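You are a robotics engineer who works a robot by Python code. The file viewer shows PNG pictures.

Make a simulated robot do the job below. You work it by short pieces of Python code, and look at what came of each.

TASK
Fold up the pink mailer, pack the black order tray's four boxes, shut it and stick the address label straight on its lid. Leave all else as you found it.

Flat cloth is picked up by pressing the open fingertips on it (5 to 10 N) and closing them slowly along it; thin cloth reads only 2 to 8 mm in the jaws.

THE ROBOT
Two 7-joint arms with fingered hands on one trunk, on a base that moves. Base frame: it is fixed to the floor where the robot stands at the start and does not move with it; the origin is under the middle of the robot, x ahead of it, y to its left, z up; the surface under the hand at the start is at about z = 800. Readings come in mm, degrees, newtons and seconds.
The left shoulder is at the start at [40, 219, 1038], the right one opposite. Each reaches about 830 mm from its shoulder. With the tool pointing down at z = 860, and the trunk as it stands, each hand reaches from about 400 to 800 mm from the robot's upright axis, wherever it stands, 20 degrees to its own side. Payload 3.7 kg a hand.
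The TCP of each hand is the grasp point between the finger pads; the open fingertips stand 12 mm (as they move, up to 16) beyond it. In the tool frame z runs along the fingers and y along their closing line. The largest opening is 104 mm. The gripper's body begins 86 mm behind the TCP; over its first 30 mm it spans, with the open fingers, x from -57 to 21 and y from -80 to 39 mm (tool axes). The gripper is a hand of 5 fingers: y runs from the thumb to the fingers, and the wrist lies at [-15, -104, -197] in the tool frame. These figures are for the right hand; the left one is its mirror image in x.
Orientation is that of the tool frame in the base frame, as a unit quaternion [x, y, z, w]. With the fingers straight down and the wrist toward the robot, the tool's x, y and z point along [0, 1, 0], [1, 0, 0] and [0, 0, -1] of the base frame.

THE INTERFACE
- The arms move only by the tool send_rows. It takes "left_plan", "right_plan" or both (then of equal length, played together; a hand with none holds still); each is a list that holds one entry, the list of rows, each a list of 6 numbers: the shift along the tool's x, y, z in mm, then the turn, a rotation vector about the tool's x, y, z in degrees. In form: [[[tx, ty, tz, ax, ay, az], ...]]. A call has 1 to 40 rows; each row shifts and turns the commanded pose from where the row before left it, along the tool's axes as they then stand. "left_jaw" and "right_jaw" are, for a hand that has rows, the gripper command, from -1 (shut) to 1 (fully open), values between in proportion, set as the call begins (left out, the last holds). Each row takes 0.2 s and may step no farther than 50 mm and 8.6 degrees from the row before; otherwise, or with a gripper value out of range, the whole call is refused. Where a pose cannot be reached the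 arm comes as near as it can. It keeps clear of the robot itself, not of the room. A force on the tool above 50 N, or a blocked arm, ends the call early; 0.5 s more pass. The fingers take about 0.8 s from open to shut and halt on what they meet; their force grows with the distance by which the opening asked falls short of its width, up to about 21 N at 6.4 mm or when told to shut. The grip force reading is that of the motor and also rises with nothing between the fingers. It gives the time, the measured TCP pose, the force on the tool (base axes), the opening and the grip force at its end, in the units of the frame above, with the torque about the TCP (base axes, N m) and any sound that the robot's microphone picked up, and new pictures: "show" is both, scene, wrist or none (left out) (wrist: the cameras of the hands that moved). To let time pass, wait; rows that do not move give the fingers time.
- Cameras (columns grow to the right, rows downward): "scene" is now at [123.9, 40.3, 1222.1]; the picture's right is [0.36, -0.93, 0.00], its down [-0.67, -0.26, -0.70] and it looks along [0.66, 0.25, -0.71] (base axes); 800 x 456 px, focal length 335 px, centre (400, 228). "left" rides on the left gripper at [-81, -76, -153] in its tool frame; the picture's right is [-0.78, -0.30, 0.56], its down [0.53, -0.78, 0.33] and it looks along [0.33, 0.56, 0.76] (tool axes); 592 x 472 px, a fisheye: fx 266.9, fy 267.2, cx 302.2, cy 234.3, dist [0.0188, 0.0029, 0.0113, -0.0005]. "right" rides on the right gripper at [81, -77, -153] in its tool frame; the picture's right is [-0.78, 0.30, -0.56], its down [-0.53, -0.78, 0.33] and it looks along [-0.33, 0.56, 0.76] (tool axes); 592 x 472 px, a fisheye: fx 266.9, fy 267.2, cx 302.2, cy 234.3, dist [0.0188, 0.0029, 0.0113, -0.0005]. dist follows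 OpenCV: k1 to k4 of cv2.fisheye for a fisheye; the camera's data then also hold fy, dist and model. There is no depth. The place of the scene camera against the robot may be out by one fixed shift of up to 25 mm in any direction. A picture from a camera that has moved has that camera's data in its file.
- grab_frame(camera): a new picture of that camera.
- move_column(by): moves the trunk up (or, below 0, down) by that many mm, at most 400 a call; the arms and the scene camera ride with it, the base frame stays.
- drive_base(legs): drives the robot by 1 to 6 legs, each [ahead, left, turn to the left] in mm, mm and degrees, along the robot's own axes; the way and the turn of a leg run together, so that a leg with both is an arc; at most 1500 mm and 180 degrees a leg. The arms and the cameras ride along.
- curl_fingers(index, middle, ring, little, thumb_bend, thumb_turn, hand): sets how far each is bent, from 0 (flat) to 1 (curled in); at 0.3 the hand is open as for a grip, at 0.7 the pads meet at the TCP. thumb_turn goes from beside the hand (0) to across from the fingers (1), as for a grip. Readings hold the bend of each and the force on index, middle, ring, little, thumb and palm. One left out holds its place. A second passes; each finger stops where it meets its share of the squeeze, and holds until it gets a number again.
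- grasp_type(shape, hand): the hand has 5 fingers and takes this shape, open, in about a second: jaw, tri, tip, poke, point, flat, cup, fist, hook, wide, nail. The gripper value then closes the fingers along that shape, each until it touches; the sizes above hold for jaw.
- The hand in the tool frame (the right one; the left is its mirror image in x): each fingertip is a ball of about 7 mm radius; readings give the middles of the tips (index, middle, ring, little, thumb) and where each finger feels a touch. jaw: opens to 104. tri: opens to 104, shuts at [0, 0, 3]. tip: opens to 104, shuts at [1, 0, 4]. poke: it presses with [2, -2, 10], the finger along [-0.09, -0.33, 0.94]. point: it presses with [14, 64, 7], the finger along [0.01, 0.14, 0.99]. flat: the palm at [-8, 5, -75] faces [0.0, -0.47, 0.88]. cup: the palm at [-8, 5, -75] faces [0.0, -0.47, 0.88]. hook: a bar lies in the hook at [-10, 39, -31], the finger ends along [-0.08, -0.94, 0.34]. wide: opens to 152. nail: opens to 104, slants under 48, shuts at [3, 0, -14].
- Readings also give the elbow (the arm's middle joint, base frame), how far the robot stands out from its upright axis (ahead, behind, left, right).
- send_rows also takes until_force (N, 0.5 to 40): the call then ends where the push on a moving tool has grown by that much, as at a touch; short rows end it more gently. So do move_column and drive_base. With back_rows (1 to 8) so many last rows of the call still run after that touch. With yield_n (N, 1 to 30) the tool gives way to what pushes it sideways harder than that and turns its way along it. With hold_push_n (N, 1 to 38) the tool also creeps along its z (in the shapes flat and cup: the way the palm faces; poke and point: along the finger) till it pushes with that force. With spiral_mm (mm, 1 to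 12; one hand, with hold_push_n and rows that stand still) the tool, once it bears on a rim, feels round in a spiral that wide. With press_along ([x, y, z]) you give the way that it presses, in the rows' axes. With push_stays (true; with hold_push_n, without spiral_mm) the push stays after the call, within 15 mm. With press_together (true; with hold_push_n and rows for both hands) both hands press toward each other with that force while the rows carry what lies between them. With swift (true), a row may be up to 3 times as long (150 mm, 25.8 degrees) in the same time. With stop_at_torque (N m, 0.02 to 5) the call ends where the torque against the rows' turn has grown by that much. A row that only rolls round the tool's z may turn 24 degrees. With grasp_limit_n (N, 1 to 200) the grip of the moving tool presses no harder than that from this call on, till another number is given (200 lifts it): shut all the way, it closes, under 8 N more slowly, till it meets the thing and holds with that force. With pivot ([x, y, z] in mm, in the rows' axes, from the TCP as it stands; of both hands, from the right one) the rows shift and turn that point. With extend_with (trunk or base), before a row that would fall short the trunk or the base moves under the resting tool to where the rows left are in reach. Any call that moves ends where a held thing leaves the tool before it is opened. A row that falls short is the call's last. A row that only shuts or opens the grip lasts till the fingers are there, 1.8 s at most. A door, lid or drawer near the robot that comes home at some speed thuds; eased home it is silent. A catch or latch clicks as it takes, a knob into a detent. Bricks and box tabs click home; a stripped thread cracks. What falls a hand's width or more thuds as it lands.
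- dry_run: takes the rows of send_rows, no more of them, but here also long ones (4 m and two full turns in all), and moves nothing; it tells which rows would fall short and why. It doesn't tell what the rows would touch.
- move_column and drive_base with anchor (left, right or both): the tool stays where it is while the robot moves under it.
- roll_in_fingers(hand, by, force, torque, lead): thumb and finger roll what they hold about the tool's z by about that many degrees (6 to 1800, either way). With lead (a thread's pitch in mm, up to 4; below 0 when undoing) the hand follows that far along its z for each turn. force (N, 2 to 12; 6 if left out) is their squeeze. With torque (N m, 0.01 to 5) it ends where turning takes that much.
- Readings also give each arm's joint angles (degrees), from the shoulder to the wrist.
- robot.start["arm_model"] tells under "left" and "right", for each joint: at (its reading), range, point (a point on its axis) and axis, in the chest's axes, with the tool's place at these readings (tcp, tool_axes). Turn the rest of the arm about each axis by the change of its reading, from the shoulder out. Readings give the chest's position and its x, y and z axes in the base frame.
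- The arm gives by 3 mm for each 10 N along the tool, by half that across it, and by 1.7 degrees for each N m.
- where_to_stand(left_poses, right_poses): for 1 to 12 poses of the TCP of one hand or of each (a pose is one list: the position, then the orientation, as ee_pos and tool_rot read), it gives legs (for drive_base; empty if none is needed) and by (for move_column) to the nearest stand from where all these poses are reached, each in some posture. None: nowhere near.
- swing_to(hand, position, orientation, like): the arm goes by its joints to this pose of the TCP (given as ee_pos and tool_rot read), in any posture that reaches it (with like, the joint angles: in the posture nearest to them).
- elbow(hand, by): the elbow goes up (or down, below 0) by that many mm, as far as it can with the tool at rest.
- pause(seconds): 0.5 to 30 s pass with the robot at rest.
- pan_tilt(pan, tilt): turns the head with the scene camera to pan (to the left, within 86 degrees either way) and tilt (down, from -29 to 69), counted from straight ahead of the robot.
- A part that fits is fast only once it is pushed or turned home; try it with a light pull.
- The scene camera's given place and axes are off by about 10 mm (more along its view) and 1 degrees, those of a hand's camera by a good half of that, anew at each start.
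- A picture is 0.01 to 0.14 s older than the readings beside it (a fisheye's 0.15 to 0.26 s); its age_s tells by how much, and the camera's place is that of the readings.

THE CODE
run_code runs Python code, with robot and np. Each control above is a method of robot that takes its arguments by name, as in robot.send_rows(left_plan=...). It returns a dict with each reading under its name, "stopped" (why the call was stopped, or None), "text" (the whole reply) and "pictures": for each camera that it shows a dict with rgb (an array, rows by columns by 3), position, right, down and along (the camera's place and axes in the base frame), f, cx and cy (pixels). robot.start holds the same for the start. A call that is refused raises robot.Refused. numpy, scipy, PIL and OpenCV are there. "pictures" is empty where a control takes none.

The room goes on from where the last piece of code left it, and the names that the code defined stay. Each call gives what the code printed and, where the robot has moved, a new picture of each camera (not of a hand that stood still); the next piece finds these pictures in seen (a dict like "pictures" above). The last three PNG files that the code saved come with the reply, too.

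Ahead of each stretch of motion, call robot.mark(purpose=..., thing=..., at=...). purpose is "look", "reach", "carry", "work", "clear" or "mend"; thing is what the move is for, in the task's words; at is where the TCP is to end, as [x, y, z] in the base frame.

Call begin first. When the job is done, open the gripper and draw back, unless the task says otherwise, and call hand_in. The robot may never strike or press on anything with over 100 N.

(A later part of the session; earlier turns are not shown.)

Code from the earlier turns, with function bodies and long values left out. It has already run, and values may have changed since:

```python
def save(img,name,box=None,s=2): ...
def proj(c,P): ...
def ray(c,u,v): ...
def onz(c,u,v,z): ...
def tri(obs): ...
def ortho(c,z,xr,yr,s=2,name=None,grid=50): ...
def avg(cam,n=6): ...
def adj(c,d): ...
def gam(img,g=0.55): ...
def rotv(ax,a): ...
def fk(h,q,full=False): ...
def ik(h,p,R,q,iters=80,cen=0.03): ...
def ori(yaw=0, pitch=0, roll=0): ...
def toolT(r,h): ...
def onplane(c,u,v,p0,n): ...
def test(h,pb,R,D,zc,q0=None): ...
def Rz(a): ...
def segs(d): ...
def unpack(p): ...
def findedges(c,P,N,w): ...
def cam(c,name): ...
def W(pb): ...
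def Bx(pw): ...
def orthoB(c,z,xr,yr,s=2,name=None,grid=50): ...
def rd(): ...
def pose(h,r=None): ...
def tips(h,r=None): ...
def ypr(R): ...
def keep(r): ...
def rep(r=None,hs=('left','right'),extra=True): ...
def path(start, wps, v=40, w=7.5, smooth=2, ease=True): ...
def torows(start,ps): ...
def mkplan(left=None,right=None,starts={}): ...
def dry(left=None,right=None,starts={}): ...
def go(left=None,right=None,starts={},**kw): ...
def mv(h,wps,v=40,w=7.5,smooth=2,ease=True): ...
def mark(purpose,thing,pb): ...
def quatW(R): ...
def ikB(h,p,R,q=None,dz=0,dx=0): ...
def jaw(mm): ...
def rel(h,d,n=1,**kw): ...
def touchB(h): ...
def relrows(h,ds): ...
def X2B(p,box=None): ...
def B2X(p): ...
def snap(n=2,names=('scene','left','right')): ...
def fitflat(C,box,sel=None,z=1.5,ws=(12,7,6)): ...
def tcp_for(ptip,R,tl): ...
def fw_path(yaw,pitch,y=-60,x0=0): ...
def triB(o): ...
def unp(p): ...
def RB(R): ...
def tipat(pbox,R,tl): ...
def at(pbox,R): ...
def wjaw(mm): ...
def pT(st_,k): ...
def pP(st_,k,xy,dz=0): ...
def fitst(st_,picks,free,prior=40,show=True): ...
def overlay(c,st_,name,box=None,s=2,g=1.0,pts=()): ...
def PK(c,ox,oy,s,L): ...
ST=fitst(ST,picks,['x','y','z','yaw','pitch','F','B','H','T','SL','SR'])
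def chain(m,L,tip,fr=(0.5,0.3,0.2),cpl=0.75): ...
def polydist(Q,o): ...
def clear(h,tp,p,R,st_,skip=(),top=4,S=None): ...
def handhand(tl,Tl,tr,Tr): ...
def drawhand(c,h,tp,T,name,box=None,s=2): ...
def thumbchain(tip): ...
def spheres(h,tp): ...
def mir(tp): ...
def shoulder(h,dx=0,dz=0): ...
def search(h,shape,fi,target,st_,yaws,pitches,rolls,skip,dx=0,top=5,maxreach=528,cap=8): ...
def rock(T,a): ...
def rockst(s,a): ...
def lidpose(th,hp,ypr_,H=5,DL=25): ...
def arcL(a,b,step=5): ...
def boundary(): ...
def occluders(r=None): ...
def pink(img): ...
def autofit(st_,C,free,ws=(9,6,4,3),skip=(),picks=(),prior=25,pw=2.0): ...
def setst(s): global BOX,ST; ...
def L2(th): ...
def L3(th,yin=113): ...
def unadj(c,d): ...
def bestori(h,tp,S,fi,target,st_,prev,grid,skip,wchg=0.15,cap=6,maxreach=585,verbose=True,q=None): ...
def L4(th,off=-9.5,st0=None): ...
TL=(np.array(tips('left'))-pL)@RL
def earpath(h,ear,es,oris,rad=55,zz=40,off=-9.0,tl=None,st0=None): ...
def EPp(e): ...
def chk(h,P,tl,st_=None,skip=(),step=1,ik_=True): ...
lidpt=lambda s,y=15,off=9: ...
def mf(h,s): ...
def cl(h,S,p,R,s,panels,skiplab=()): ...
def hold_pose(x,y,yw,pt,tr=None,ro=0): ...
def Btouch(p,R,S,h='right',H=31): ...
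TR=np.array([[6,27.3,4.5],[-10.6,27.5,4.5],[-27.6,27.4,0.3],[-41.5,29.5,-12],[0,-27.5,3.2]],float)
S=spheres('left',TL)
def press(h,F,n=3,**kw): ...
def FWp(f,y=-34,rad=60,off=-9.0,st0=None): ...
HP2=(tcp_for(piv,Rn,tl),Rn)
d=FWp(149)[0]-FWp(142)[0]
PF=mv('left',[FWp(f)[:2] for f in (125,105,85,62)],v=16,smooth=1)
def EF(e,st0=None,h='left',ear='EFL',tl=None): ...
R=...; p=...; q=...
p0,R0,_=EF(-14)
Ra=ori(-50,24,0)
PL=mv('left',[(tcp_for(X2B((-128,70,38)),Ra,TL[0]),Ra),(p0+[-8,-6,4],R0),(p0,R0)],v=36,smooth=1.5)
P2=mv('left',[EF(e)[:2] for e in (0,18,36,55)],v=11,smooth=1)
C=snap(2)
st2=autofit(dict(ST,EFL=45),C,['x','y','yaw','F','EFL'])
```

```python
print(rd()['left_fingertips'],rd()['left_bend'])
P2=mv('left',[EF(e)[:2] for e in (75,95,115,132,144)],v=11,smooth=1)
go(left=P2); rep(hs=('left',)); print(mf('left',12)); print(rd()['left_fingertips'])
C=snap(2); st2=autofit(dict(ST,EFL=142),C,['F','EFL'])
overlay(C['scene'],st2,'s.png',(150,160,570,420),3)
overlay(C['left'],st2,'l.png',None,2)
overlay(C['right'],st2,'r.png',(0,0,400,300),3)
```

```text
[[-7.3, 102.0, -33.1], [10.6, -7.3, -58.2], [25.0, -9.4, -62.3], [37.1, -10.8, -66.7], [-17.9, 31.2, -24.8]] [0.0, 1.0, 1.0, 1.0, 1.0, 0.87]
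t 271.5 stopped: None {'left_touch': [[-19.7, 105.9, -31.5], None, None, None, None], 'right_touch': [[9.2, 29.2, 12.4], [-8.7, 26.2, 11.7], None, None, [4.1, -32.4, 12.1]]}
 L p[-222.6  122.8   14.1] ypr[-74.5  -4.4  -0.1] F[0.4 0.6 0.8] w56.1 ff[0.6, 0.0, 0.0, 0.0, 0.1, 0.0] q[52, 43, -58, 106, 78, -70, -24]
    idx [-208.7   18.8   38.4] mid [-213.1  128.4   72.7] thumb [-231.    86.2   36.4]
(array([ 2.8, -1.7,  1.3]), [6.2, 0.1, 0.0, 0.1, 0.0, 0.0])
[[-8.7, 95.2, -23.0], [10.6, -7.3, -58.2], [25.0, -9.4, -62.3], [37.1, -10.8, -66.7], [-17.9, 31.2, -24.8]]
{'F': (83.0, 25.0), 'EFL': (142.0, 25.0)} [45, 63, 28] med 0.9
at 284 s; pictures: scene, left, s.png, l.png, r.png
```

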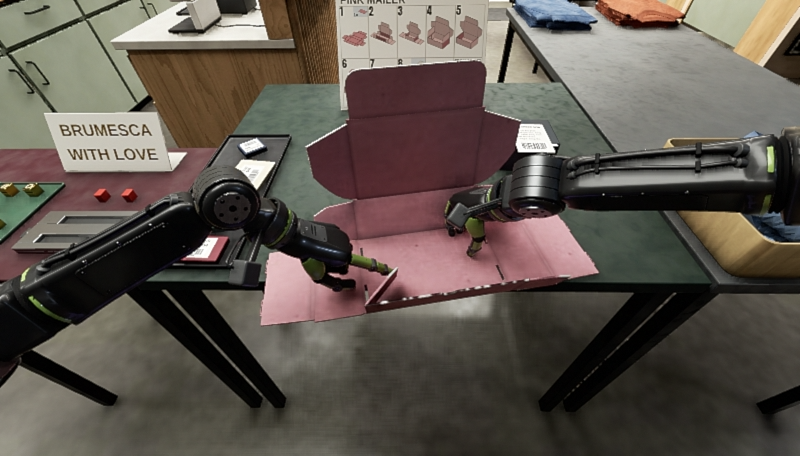

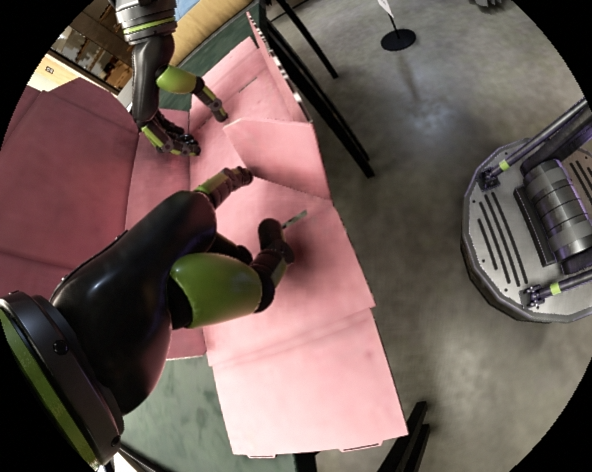

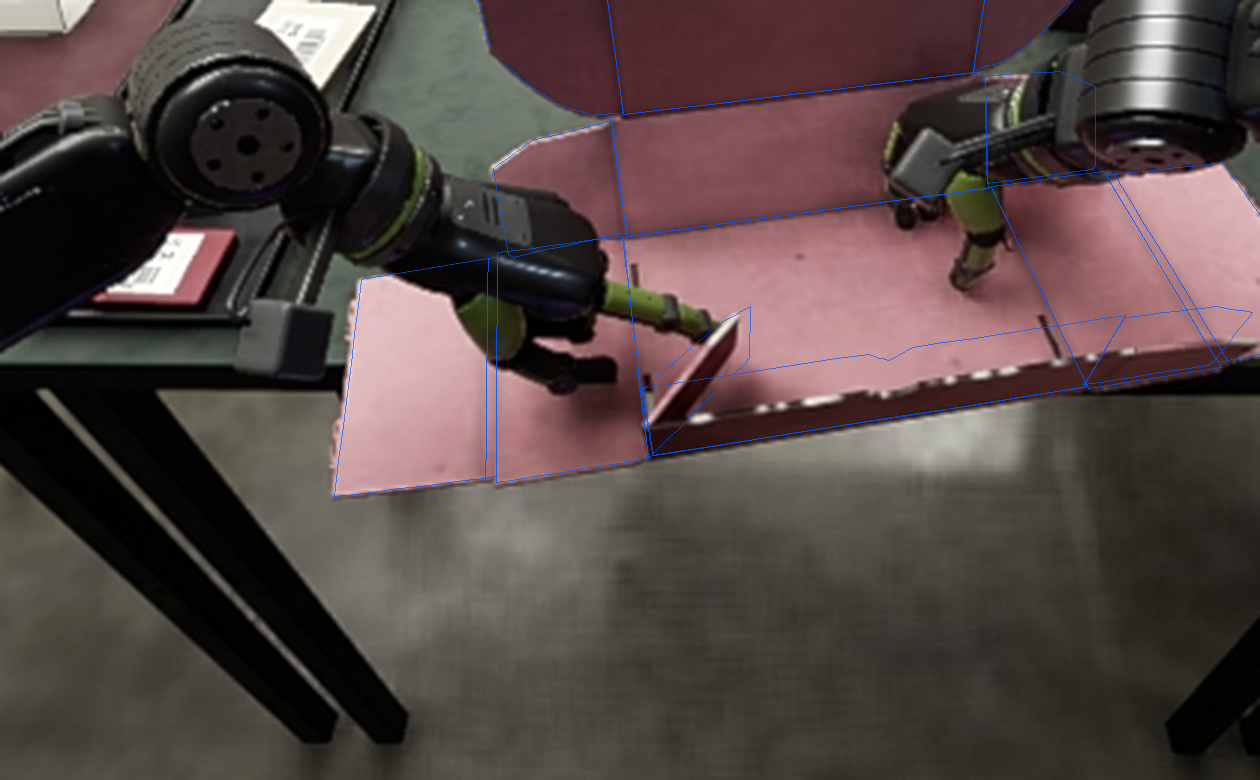

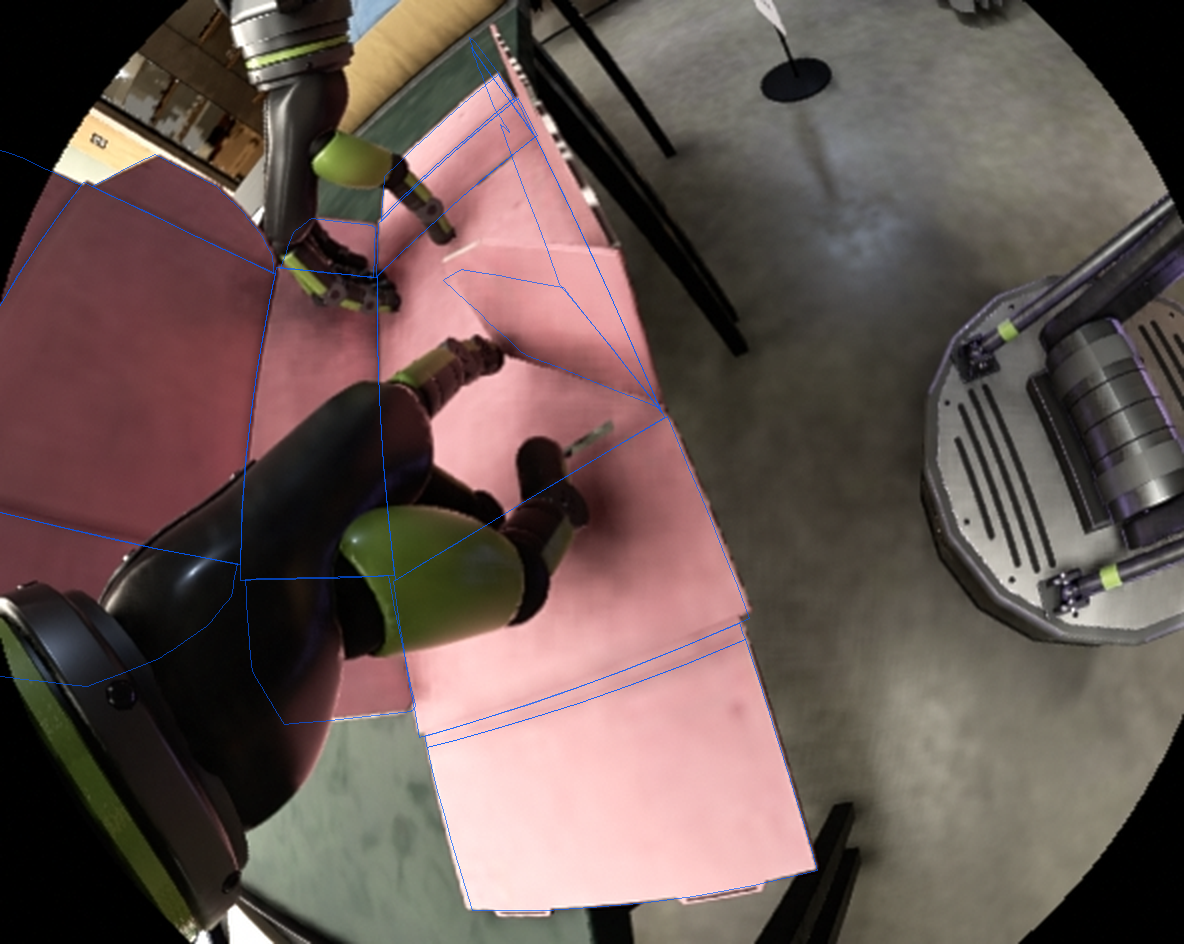

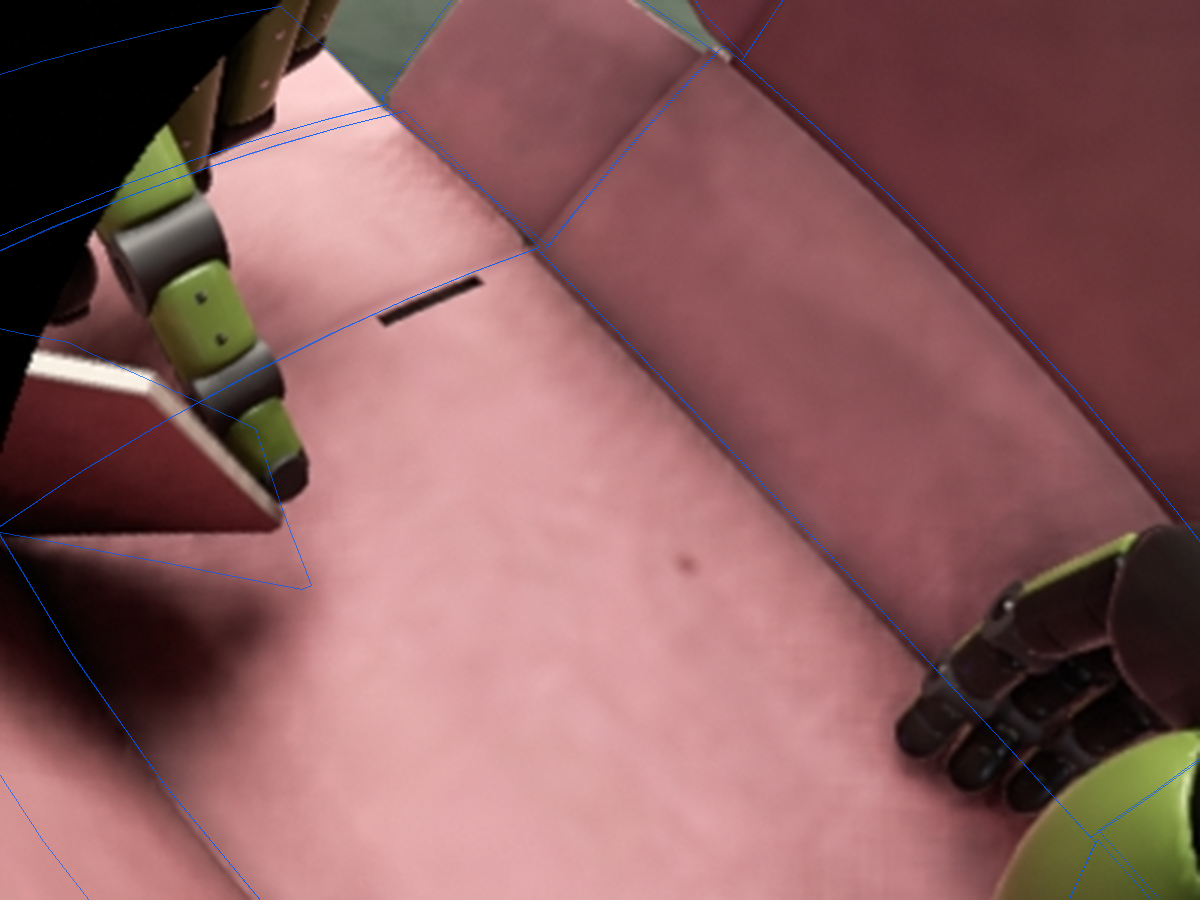

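```python
setst(dict(ST,F=75,EFL=85,B=61,H=25,EBL=15))
TL[0]=[-9,99,-28]; S=spheres('left',TL)
def EB(e,st0=None,h='left',ear='EBL',tl=None):
    sg=1 if h=='left' else -1
    return earpath(h,ear,[e],[(sg*np.interp(e,[0,60,142],[-94,-88,-76]),np.interp(e,[0,40,142],[0,2,8]),0)],rad=58,zz=np.interp(e,[0,60,142],[26,22,20]),tl=TL[0] if tl is None else tl,st0=st0)[0]
q=None
for e in (0,15,35,55,75,95,120,142):
    p,R,s=EB(e); q,t=ikB('left',p,R,q); print(e,p.round(0),B2X(p+R@TL[0]).round(0),clear('left',TL,p,R,s,[('EBL',['i3'])],3,S),handhand(TL,(p,R),TR,HP2)[0],t[:58])
p0,R0,_=EB(0)
Ra=RB(ori(-88,0,0))
PL=mv('left',[(tcp_for(X2B((-15,150,42)),Ra,TL[0]),Ra),(tcp_for(X2B((40,228,44)),Ra,TL[0]),Ra),(tcp_for(X2B((112,222,36)),R0,TL[0]),R0),(p0+[10,0,0],R0)],v=36,smooth=1.2)
chk('left',PL,TL); dry(left=PL);
```

```text
0 [-94. 249.  -8.] [100. 178.  20.] [(-5.3, 'EBL', 'i2'), (6.4, 'table', 't2'), (17.4, 'IL', 't2')] 219.4 e   0 a  0 mar  36 q[ 61.  35. -54.  54.  97. -79. -76.] e
15 [-110.  247.   -2.] [ 87. 179.  27.] [(-1.9, 'EBL', 'i2'), (11.5, 'IL', 't2'), (11.7, 'table', 't2')] 217.3 e   0 a  0 mar  38 q[ 58.  39. -54.  62.  97. -77. -71.] e
35 [-130.  237.    4.] [ 69. 173.  35.] [(2.9, 'EBL', 'i2'), (17.1, 'IL', 't2'), (18.4, 'table', 't2')] 209.9 e   0 a  0 mar  41 q[ 55.  43. -53.  72.  98. -74. -64.] e
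55 [-146.  221.    9.] [ 54. 161.  42.] [(7.5, 'EBL', 'i2'), (22.1, 'IL', 't2'), (23.4, 'table', 't2')] 197.7 e   0 a  0 mar  44 q[ 53.  46. -52.  80.  97. -71. -58.] e
75 [-157.  202.   12.] [ 44. 144.  47.] [(11.3, 'EBL', 'i2'), (25.1, 'IL', 't2'), (26.4, 'table', 't2')] 181.5 e   0 a  0 mar  47 q[ 50.  47. -51.  86.  94. -68. -51.] e
95 [-162.  180.   12.] [ 39. 124.  49.] [(14.0, 'EBL', 'i2'), (25.1, 'IL', 't2'), (25.6, 'UL', 't2')] 162.4 e   0 a  0 mar  51 q[ 48.  46. -51.  90.  91. -64. -45.] e
120 [-160.  153.    7.] [42. 99. 46.] [(15.2, 'EBL', 'i2'), (20.3, 'SL', 't2'), (21.6, 'table', 't2')] 137.2 e   0 a  0 mar  51 q[ 47.  44. -51.  93.  86. -60. -38.] e
142 [-151.  134.   -1.] [52. 80. 40.] [(12.0, 'SL', 't2'), (13.3, 'table', 't2'), (14.2, 'EBL', 'i2')] 117.5 e   0 a  0 mar  52 q[ 46.  42. -51.  92.  82. -57. -34.] e
0 [-220.  138.   16.] [(-5.7, 'EFL', 'i1'), (28.0, 'SL', 't2')] e   0 a  0 mar  39 q[ 54.  47. -62. 105.  83. -66. -27.] e
1 [-216.  172.   15.] [(-6.1, 'EFL', 'i3'), (27.3, 'IL', 't2')] e   0 a  0 mar  41 q[ 53.  52. -60. 103.  89. -64. -36.] e
2 [-209.  205.   14.] [(19.3, 'EFL', 'i3'), (26.8, 'IL', 't2')] e   0 a  0 mar  45 q[ 51.  54. -57.  99.  94. -65. -45.] e
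3 [-196.  236.   15.] [(27.5, 'IL', 't2'), (30.6, 'table', 't2')] e   0 a  0 mar  47 q[ 50.  55. -54.  94.  97. -68. -51.] e
4 [-182.  266.   16.] [(29.5, 'table', 't2'), (30.7, 'IL', 't3')] e   0 a  0 mar  44 q[ 50.  55. -52.  88.  99. -71. -57.] e
5 [-160.  287.   15.] [(27.8, 'trayboxes', 'r2'), (28.8, 'table', 't2')] e   0 a  0 mar  40 q[ 53.  53. -52.  79. 100. -75. -64.] e
6 [-127.  291.   12.] [(22.6, 'EBL', 'i3'), (23.8, 'trayboxes', 'r2')] e   0 a  0 mar  36 q[ 58.  46. -54.  66. 100. -79. -71.] e
7 [-95. 292.   8.] [(21.0, 'trayboxes', 'r2'), (21.8, 'table', 't2')] e   0 a  0 mar  33 q[ 63.  38. -55.  51.  99. -82. -80.] e
8 [-86. 265.  -2.] [(11.9, 'table', 't2'), (23.1, 'EBL', 'i2')] e   0 a  0 mar  34 q[ 63.  35. -55.  49.  97. -81. -79.] e
9 [-84. 249.  -8.] [(6.4, 'table', 't2'), (19.9, 'EBL', 'i2')] e   0 a  0 mar  35 q[ 62.  33. -54.  49.  96. -80. -78.] e
dry: every row is in reach
left fingertips at the last pose, as now bent (base frame): [[425.0, 437.0, 816.0], [453.0, 541.0, 848.0], [468.0, 544.0, 852.0], [480.0, 544.0, 857.0], [424.0, 505.0, 816.0]]
at 284 s; pictures: scene
```

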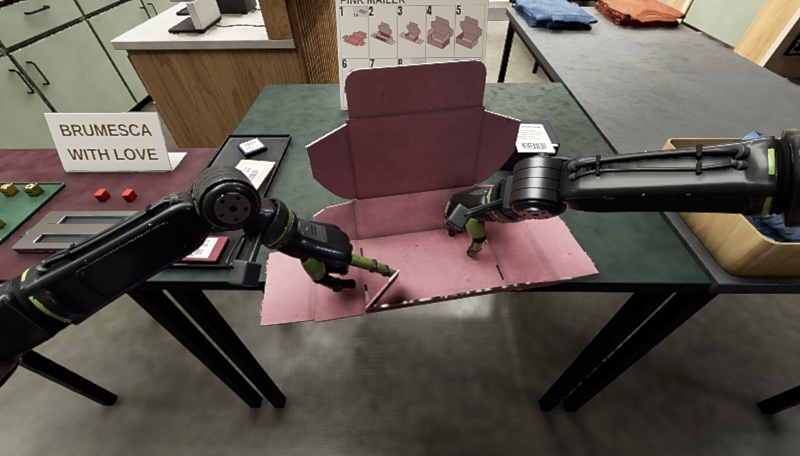

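```python
PL=mv('left',[(tcp_for(X2B((-15,150,42)),Ra,TL[0]),Ra),(tcp_for(X2B((40,226,46)),Ra,TL[0]),Ra),(tcp_for(X2B((114,220,40)),R0,TL[0]),R0),(p0+[10,0,7],R0)],v=32,smooth=1.2)
mark('reach','pink mailer back left ear',PL[-1][0]); go(left=PL); rep(hs=('left',)); print(mf('left',2)); print(rd()['left_fingertips'])
C=snap(2)
save(C['scene']['rgb'],'s.png',(150,160,570,420),3)
save(C['left']['rgb'],'l.png',None,2)
save(C['right']['rgb'],'r.png',None,2)
```

```text
t 286.8 stopped: None {'right_touch': [[10.9, 28.0, 12.0], [-10.2, 25.1, 12.3], None, None, [2.8, -32.7, 12.1]]}
 L p[-83.6 249.4  -3.6] ypr[-83.8  -0.6  -0.1] F[-0.6 -0.2 -0.1] w52.6 ff[0.0, 0.1, 0.0, 0.0, 0.0, 0.0] q[63, 33, -54, 50, 96, -81, -77]
    idx [-85.5 149.9  21.7] mid [-73.6 257.3  54.6] thumb [-97.9 216.2  20.9]
(array([ 0.,  0., -0.]), [0.0, 0.0, 0.0, 0.0, 0.1, 0.0])
[[-12.7, 98.5, -26.3], [10.6, -7.3, -58.2], [25.0, -9.4, -62.3], [37.1, -10.8, -66.7], [-17.9, 31.2, -24.8]]
at 289 s; pictures: scene, left, s.png, l.png, r.png
```

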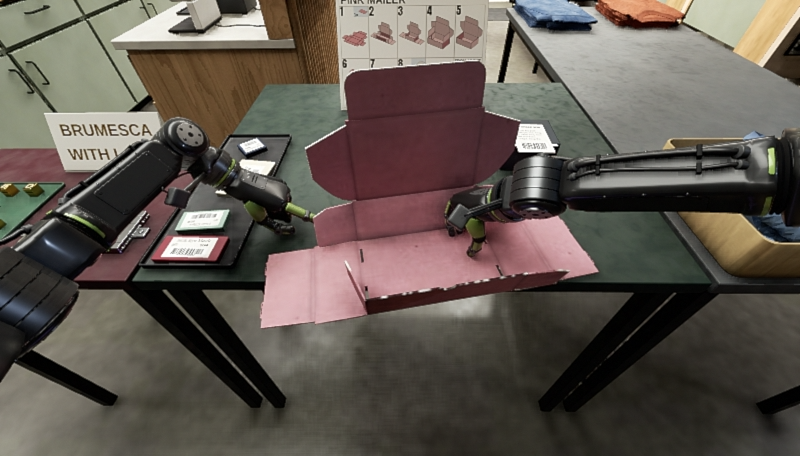

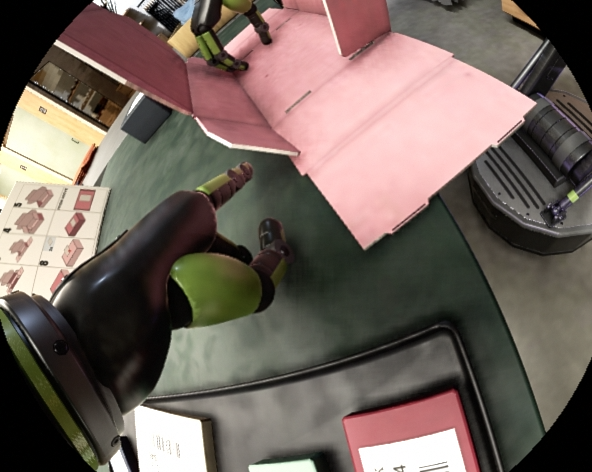

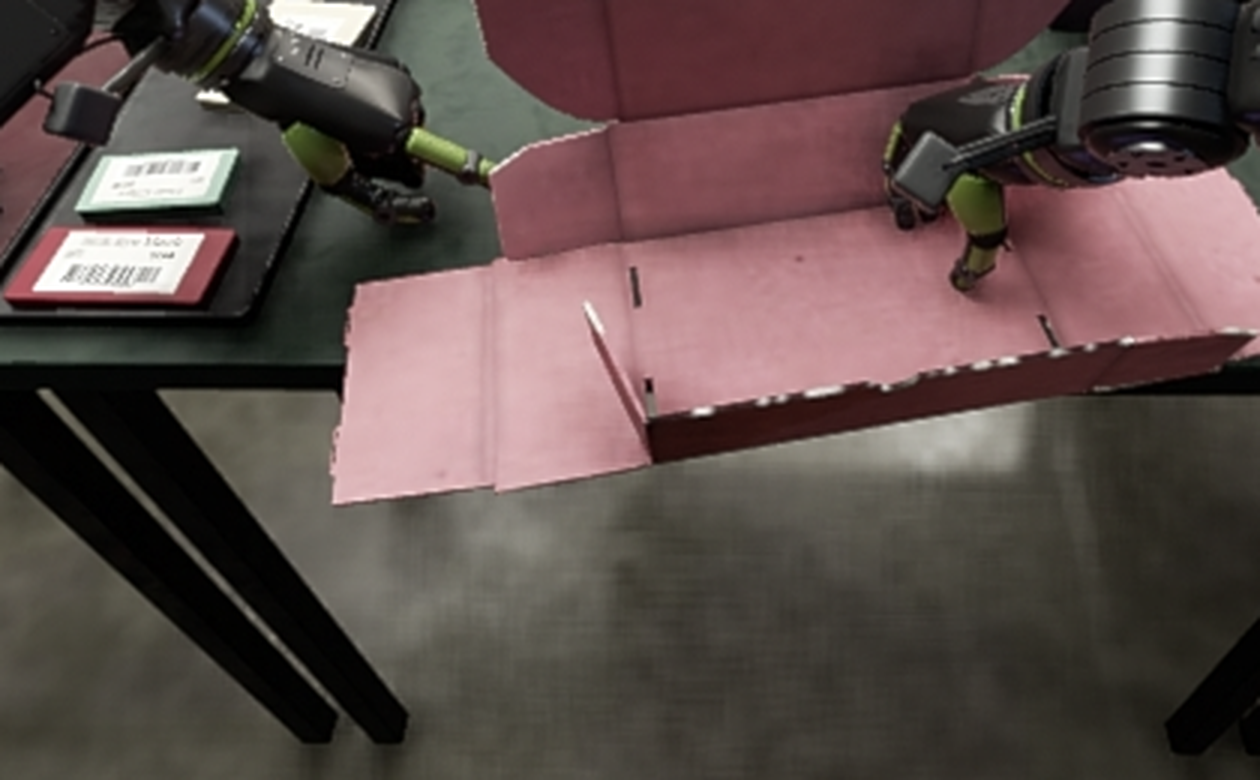

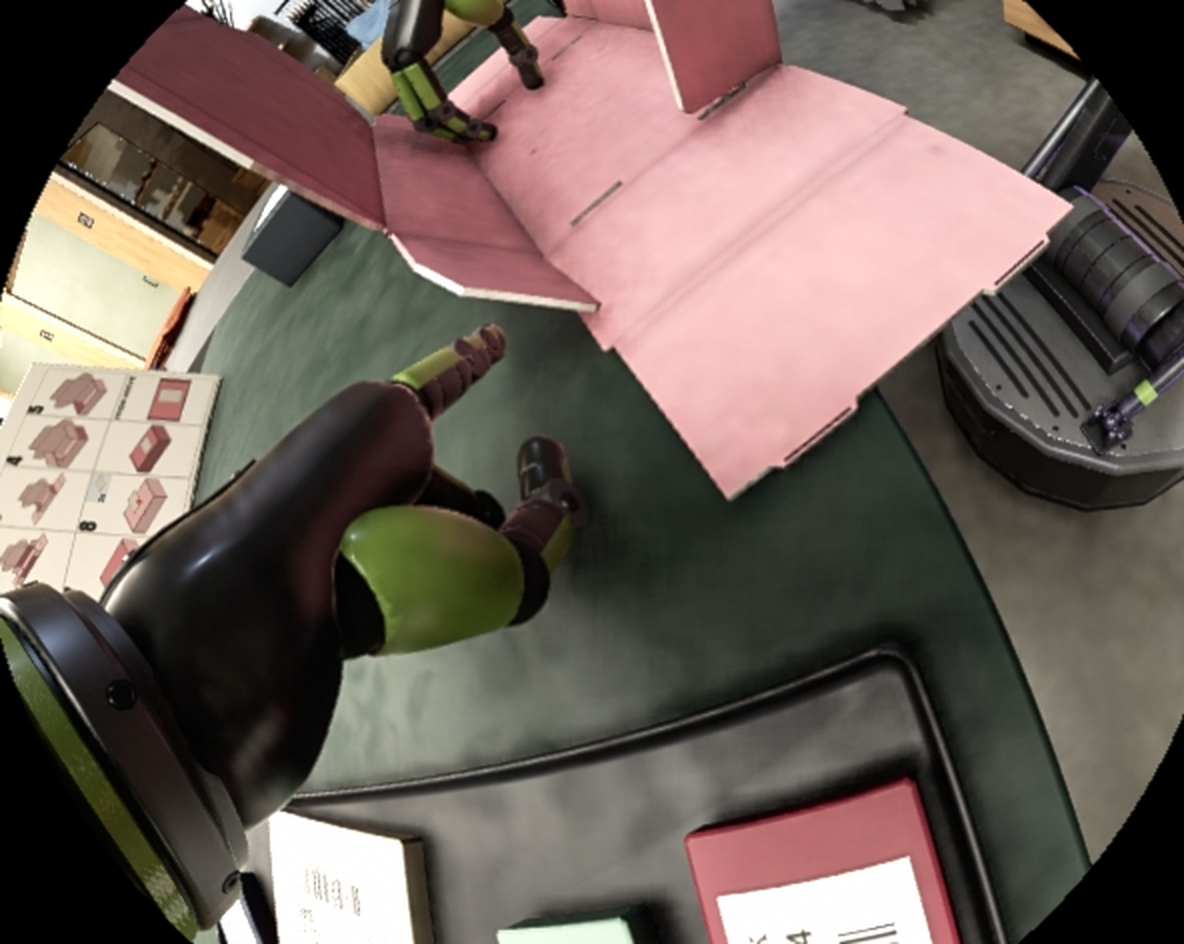

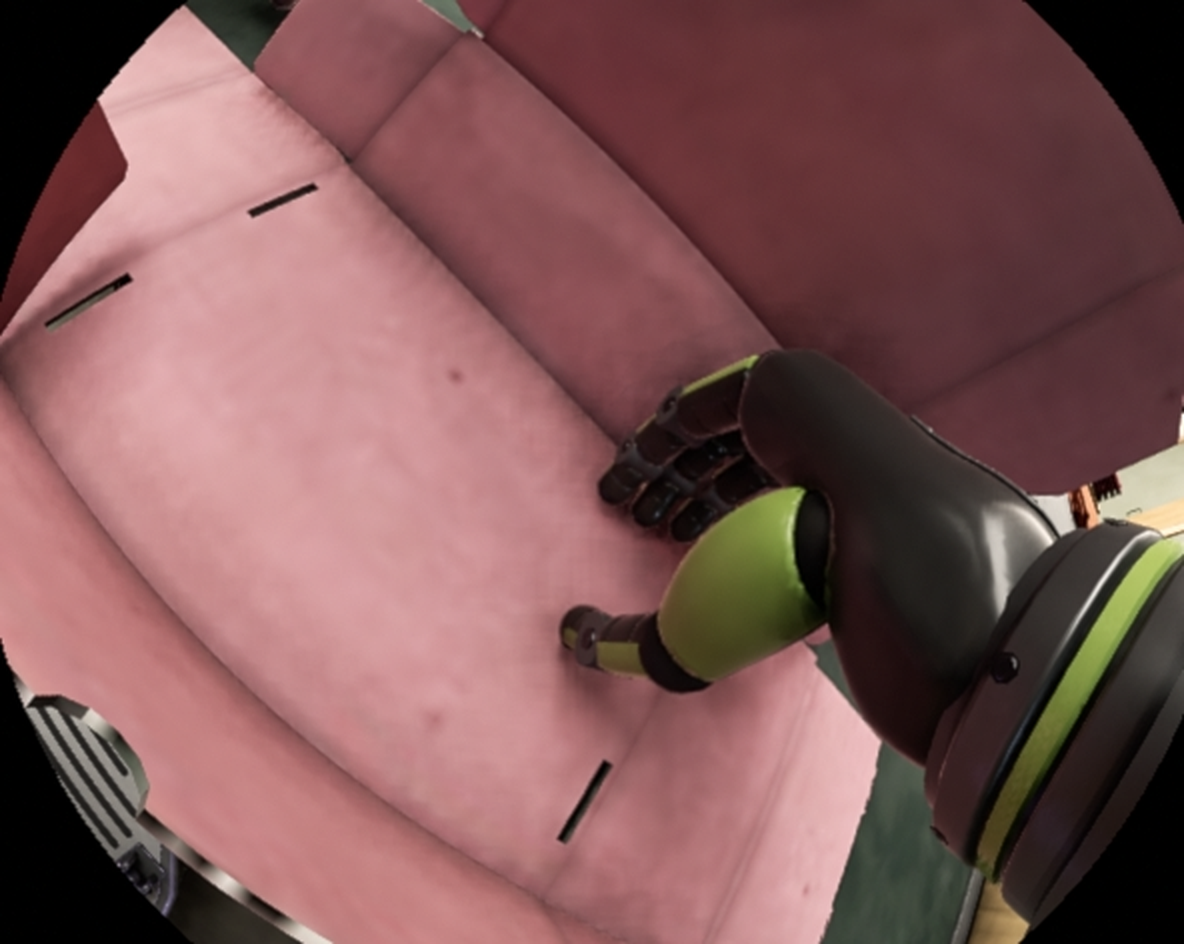

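```python
picks=PK(C['scene'],150,160,3,[('F',(-158.8,121),(651,419)),('EFL',(-140.5,196.5),(586,303))])+PK(C['left'],0,0,2,[('EFL',(-83.3,195),(683,110))])+PK(C['right'],0,0,2,[('EFL',(-83.3,195),(127,168))])
st=fitst(dict(ST,F=70,EFL=75),picks,['F','EFL'])
CS={k:C[k] for k in C}
st2=autofit(st,C,['x','y','yaw','F','EFL','B','H','EBL'],picks=picks)
overlay(C['scene'],st2,'s0.png',(150,160,570,420),3)
```

```text
{'F': 70.7, 'EFL': 68.7} res [1.7 2.9 5.8 5.6]
{'x': (-158.1, 0.3), 'y': (-45.1, 0.4), 'yaw': (11.5, 0.1), 'F': (72.5, 0.5), 'EFL': (70.6, 0.5), 'B': (63.0, 0.4), 'H': (24.8, 0.7), 'EBL': (13.6, 0.4)} [74, 41, 28] med 0.51
at 289 s; pictures: s0.png
```

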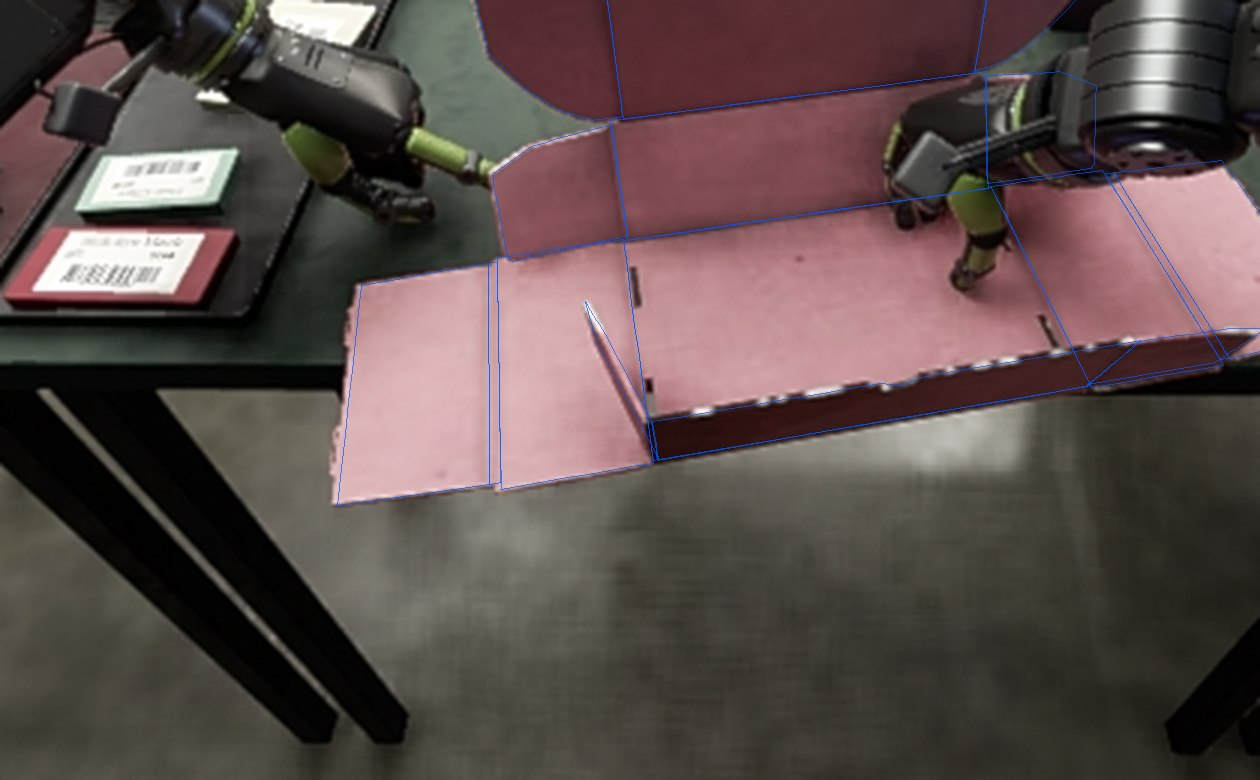

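```python
setst(st2); TL[0]=[-11,98.5,-27]
P2=mv('left',[(EB(12)[0]+[0,0,3],EB(12)[1])]+[EB(e)[:2] for e in (35,55,80)],v=12,smooth=1)
mark('work','pink mailer back left ear: fold in',EB(135)[0]); go(left=P2); rep(hs=('left',))
C=snap(2)
tb=B2X(tips('left')[0]); print(tb)
st2=autofit(dict(ST,EBL=80,B=68),C,['B','H','EBL'])
overlay(C['scene'],st2,'s.png',(150,60,570,380),3)
overlay(C['left'],st2,'l.png',None,2)
overlay(C['right'],st2,'r.png',None,2)
```

```text
t 291.3 stopped: None {'left_touch': [[-15.7, 109.1, -31.0], None, None, None, None], 'right_touch': [[10.0, 28.7, 11.6], [-10.1, 25.6, 11.9], None, None, [3.4, -31.6, 11.9]]}
 L p[-164.8  195.1   13.5] ypr[-74.    4.2   0.3] F[ 1.   1.  -0.4] w56.2 ff[0.9, 0.1, 0.0, 0.0, 0.0, 0.1] q[49, 48, -50, 90, 92, -66, -47]
    idx [-148.1   98.    51.6] mid [-158.1  209.    71. ] thumb [-174.1  161.9   40.4]
[ 38.3 138.2  51.6]
{'B': (65.8, 0.6), 'H': (31.4, 0.7), 'EBL': (102.5, 10.4)} [46, 61, 25] med 0.75
at 291 s; pictures: scene, left, s.png, l.png, r.png
```

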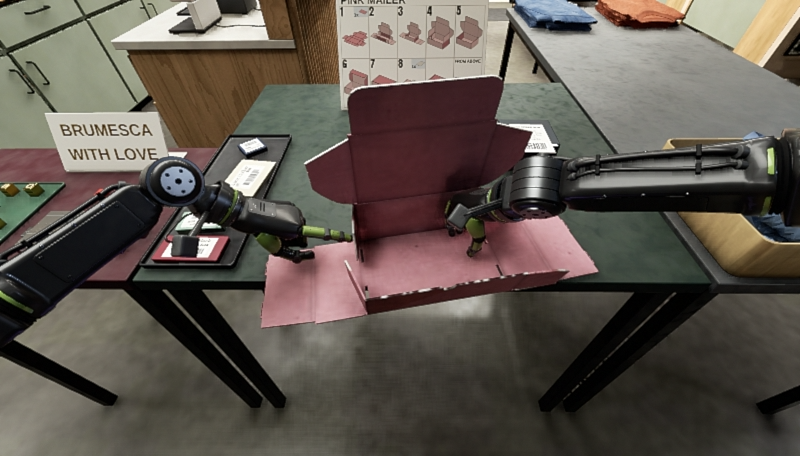

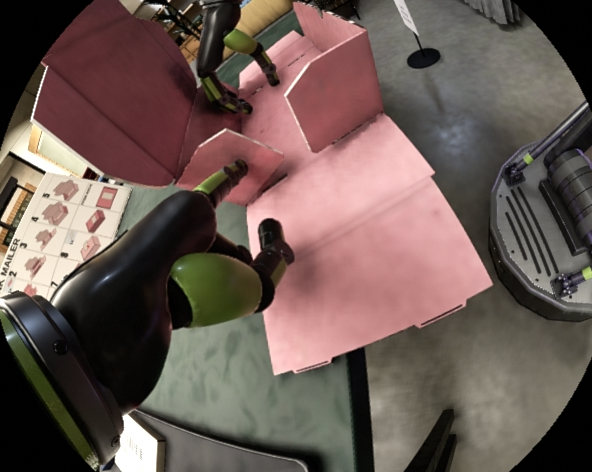

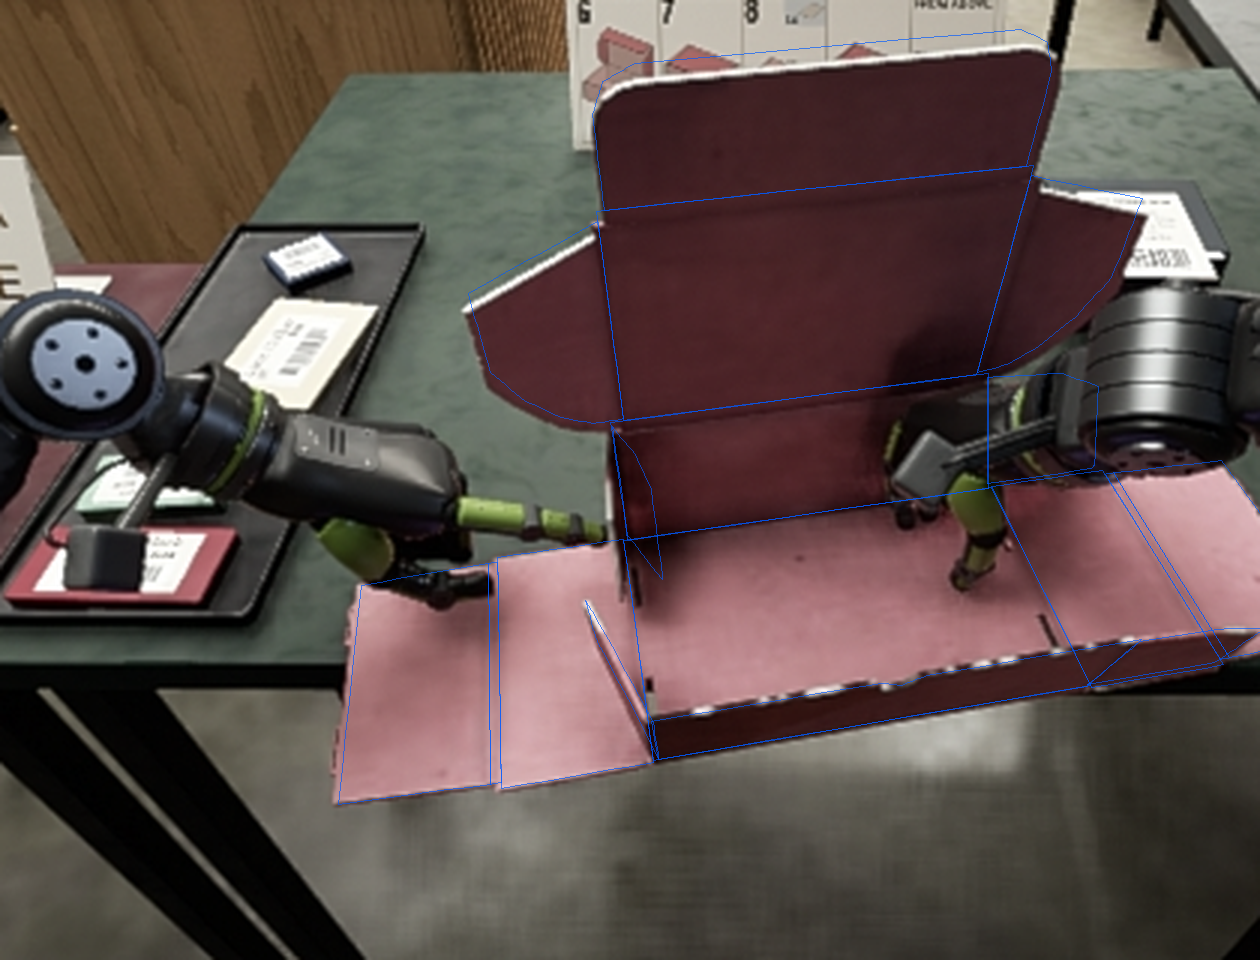

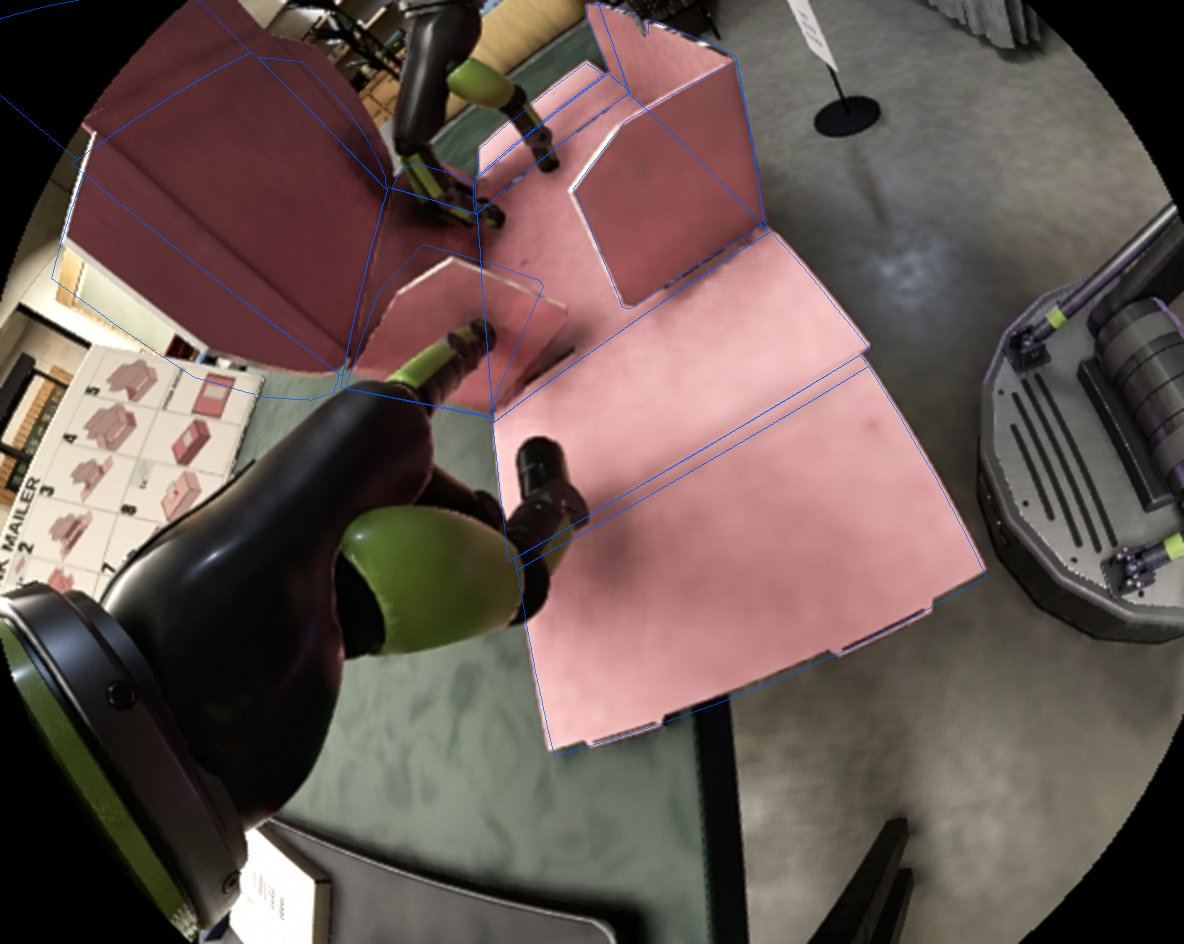

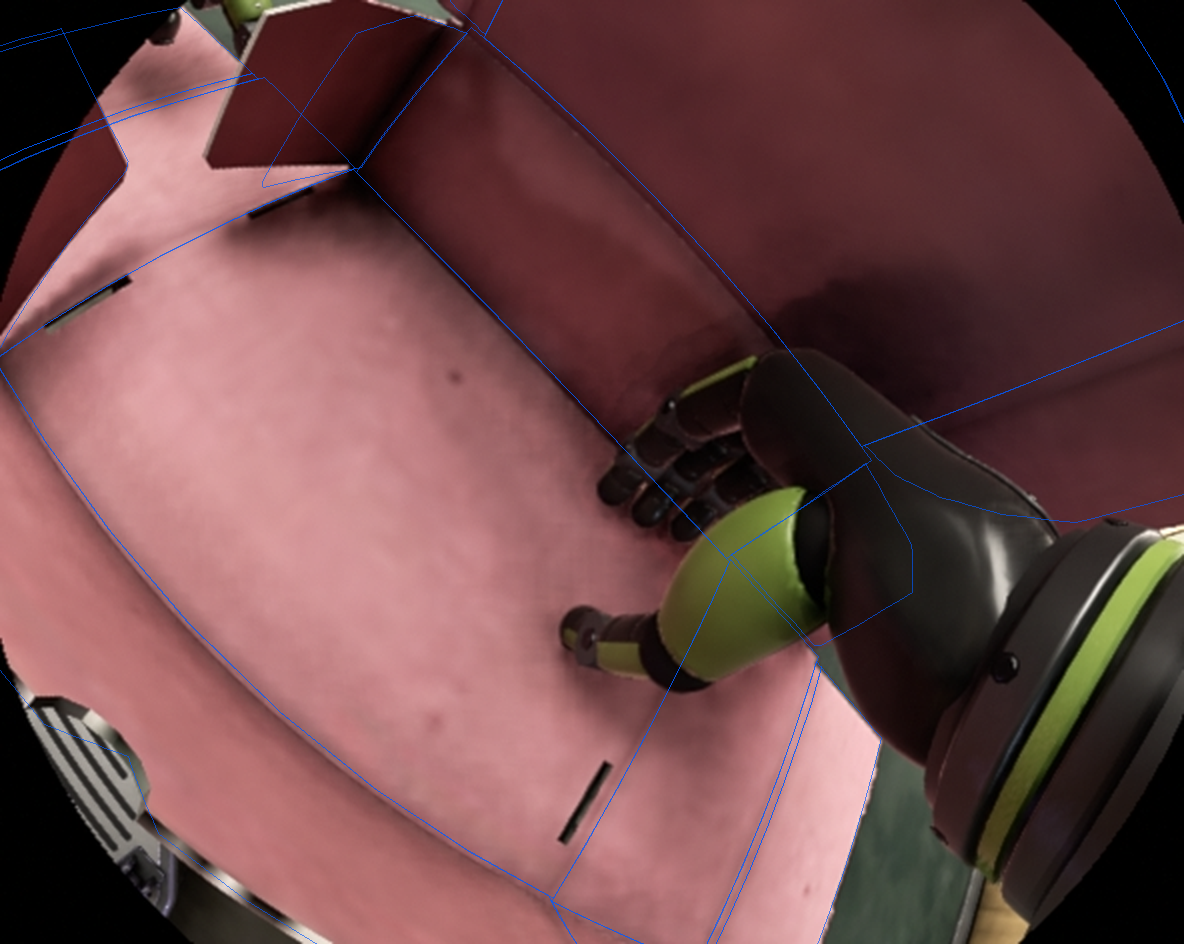

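```python
setst(dict(ST,B=70,H=28,EBL=83))
def EB2(e): return earpath('left','EBL',[e],[(np.interp(e,[80,142],[-85,-76]),np.interp(e,[80,142],[3,2]),0)],rad=58,zz=np.interp(e,[80,110,142],[26,18,17]),tl=np.array([-10,100,-30.]))[0]
for e in (100,120,137): p,R,s=EB2(e); print(e,clear('left',TL,p,R,s,[('EBL',['i3'])],3,S))
P2=mv('left',[EB2(e)[:2] for e in (100,120,137)],v=11,smooth=1)
go(left=P2); rep(hs=('left',)); print(mf('left',4)); print(mf('left',4)); print(rd()['left_fingertips'][0])
C=snap(2)
st2=autofit(dict(ST,EBL=135,B=64),C,['B','H','EBL'])
overlay(C['scene'],st2,'s.png',(150,60,570,380),3)
overlay(C['left'],st2,'l.png',None,2)
overlay(C['right'],st2,'r.png',None,2)
```

```text
100 [(14.5, 'EBL', 'i2'), (19.8, 'IL', 't2'), (19.8, 'UL', 't2')]
120 [(14.3, 'EBL', 'i2'), (16.2, 'SL', 't2'), (17.5, 'table', 't2')]
137 [(12.9, 'DL', 'palm'), (13.0, 'EBL', 'i2'), (13.2, 'SL', 't2')]
t 293.2 stopped: None {'left_touch': [[-6.0, 101.1, -19.6], None, None, None, None], 'right_touch': [[9.3, 28.2, 11.8], [-10.3, 26.2, 11.8], None, None, [4.6, -31.8, 12.2]]}
 L p[-166.1  140.1    2. ] ypr[-65.2   2.3  -0.3] F[-1.3  0.9  0.4] w47.6 ff[1.0, 0.0, 0.0, 0.0, 0.0, 0.1] q[50, 43, -56, 95, 79, -61, -27]
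    idx [-136.5   53.1   25.8] mid [-160.2  153.4   59.8] thumb [-169.5  105.2   28.1]
(array([-0.5,  0.4,  0.2]), [0.4, 0.1, 0.1, 0.1, 0.0, 0.0])
(array([-0.4,  0.4,  0.2]), [0.7, 0.1, 0.0, 0.0, 0.1, 0.0])
[-13.3, 100.8, -31.4]
{'B': (82.8, 2.9), 'H': (10.8, 3.6), 'EBL': (135.0, 25.0)} [44, 30, 9] med 0.6
at 302 s; pictures: scene, left, s.png, l.png, r.png
```

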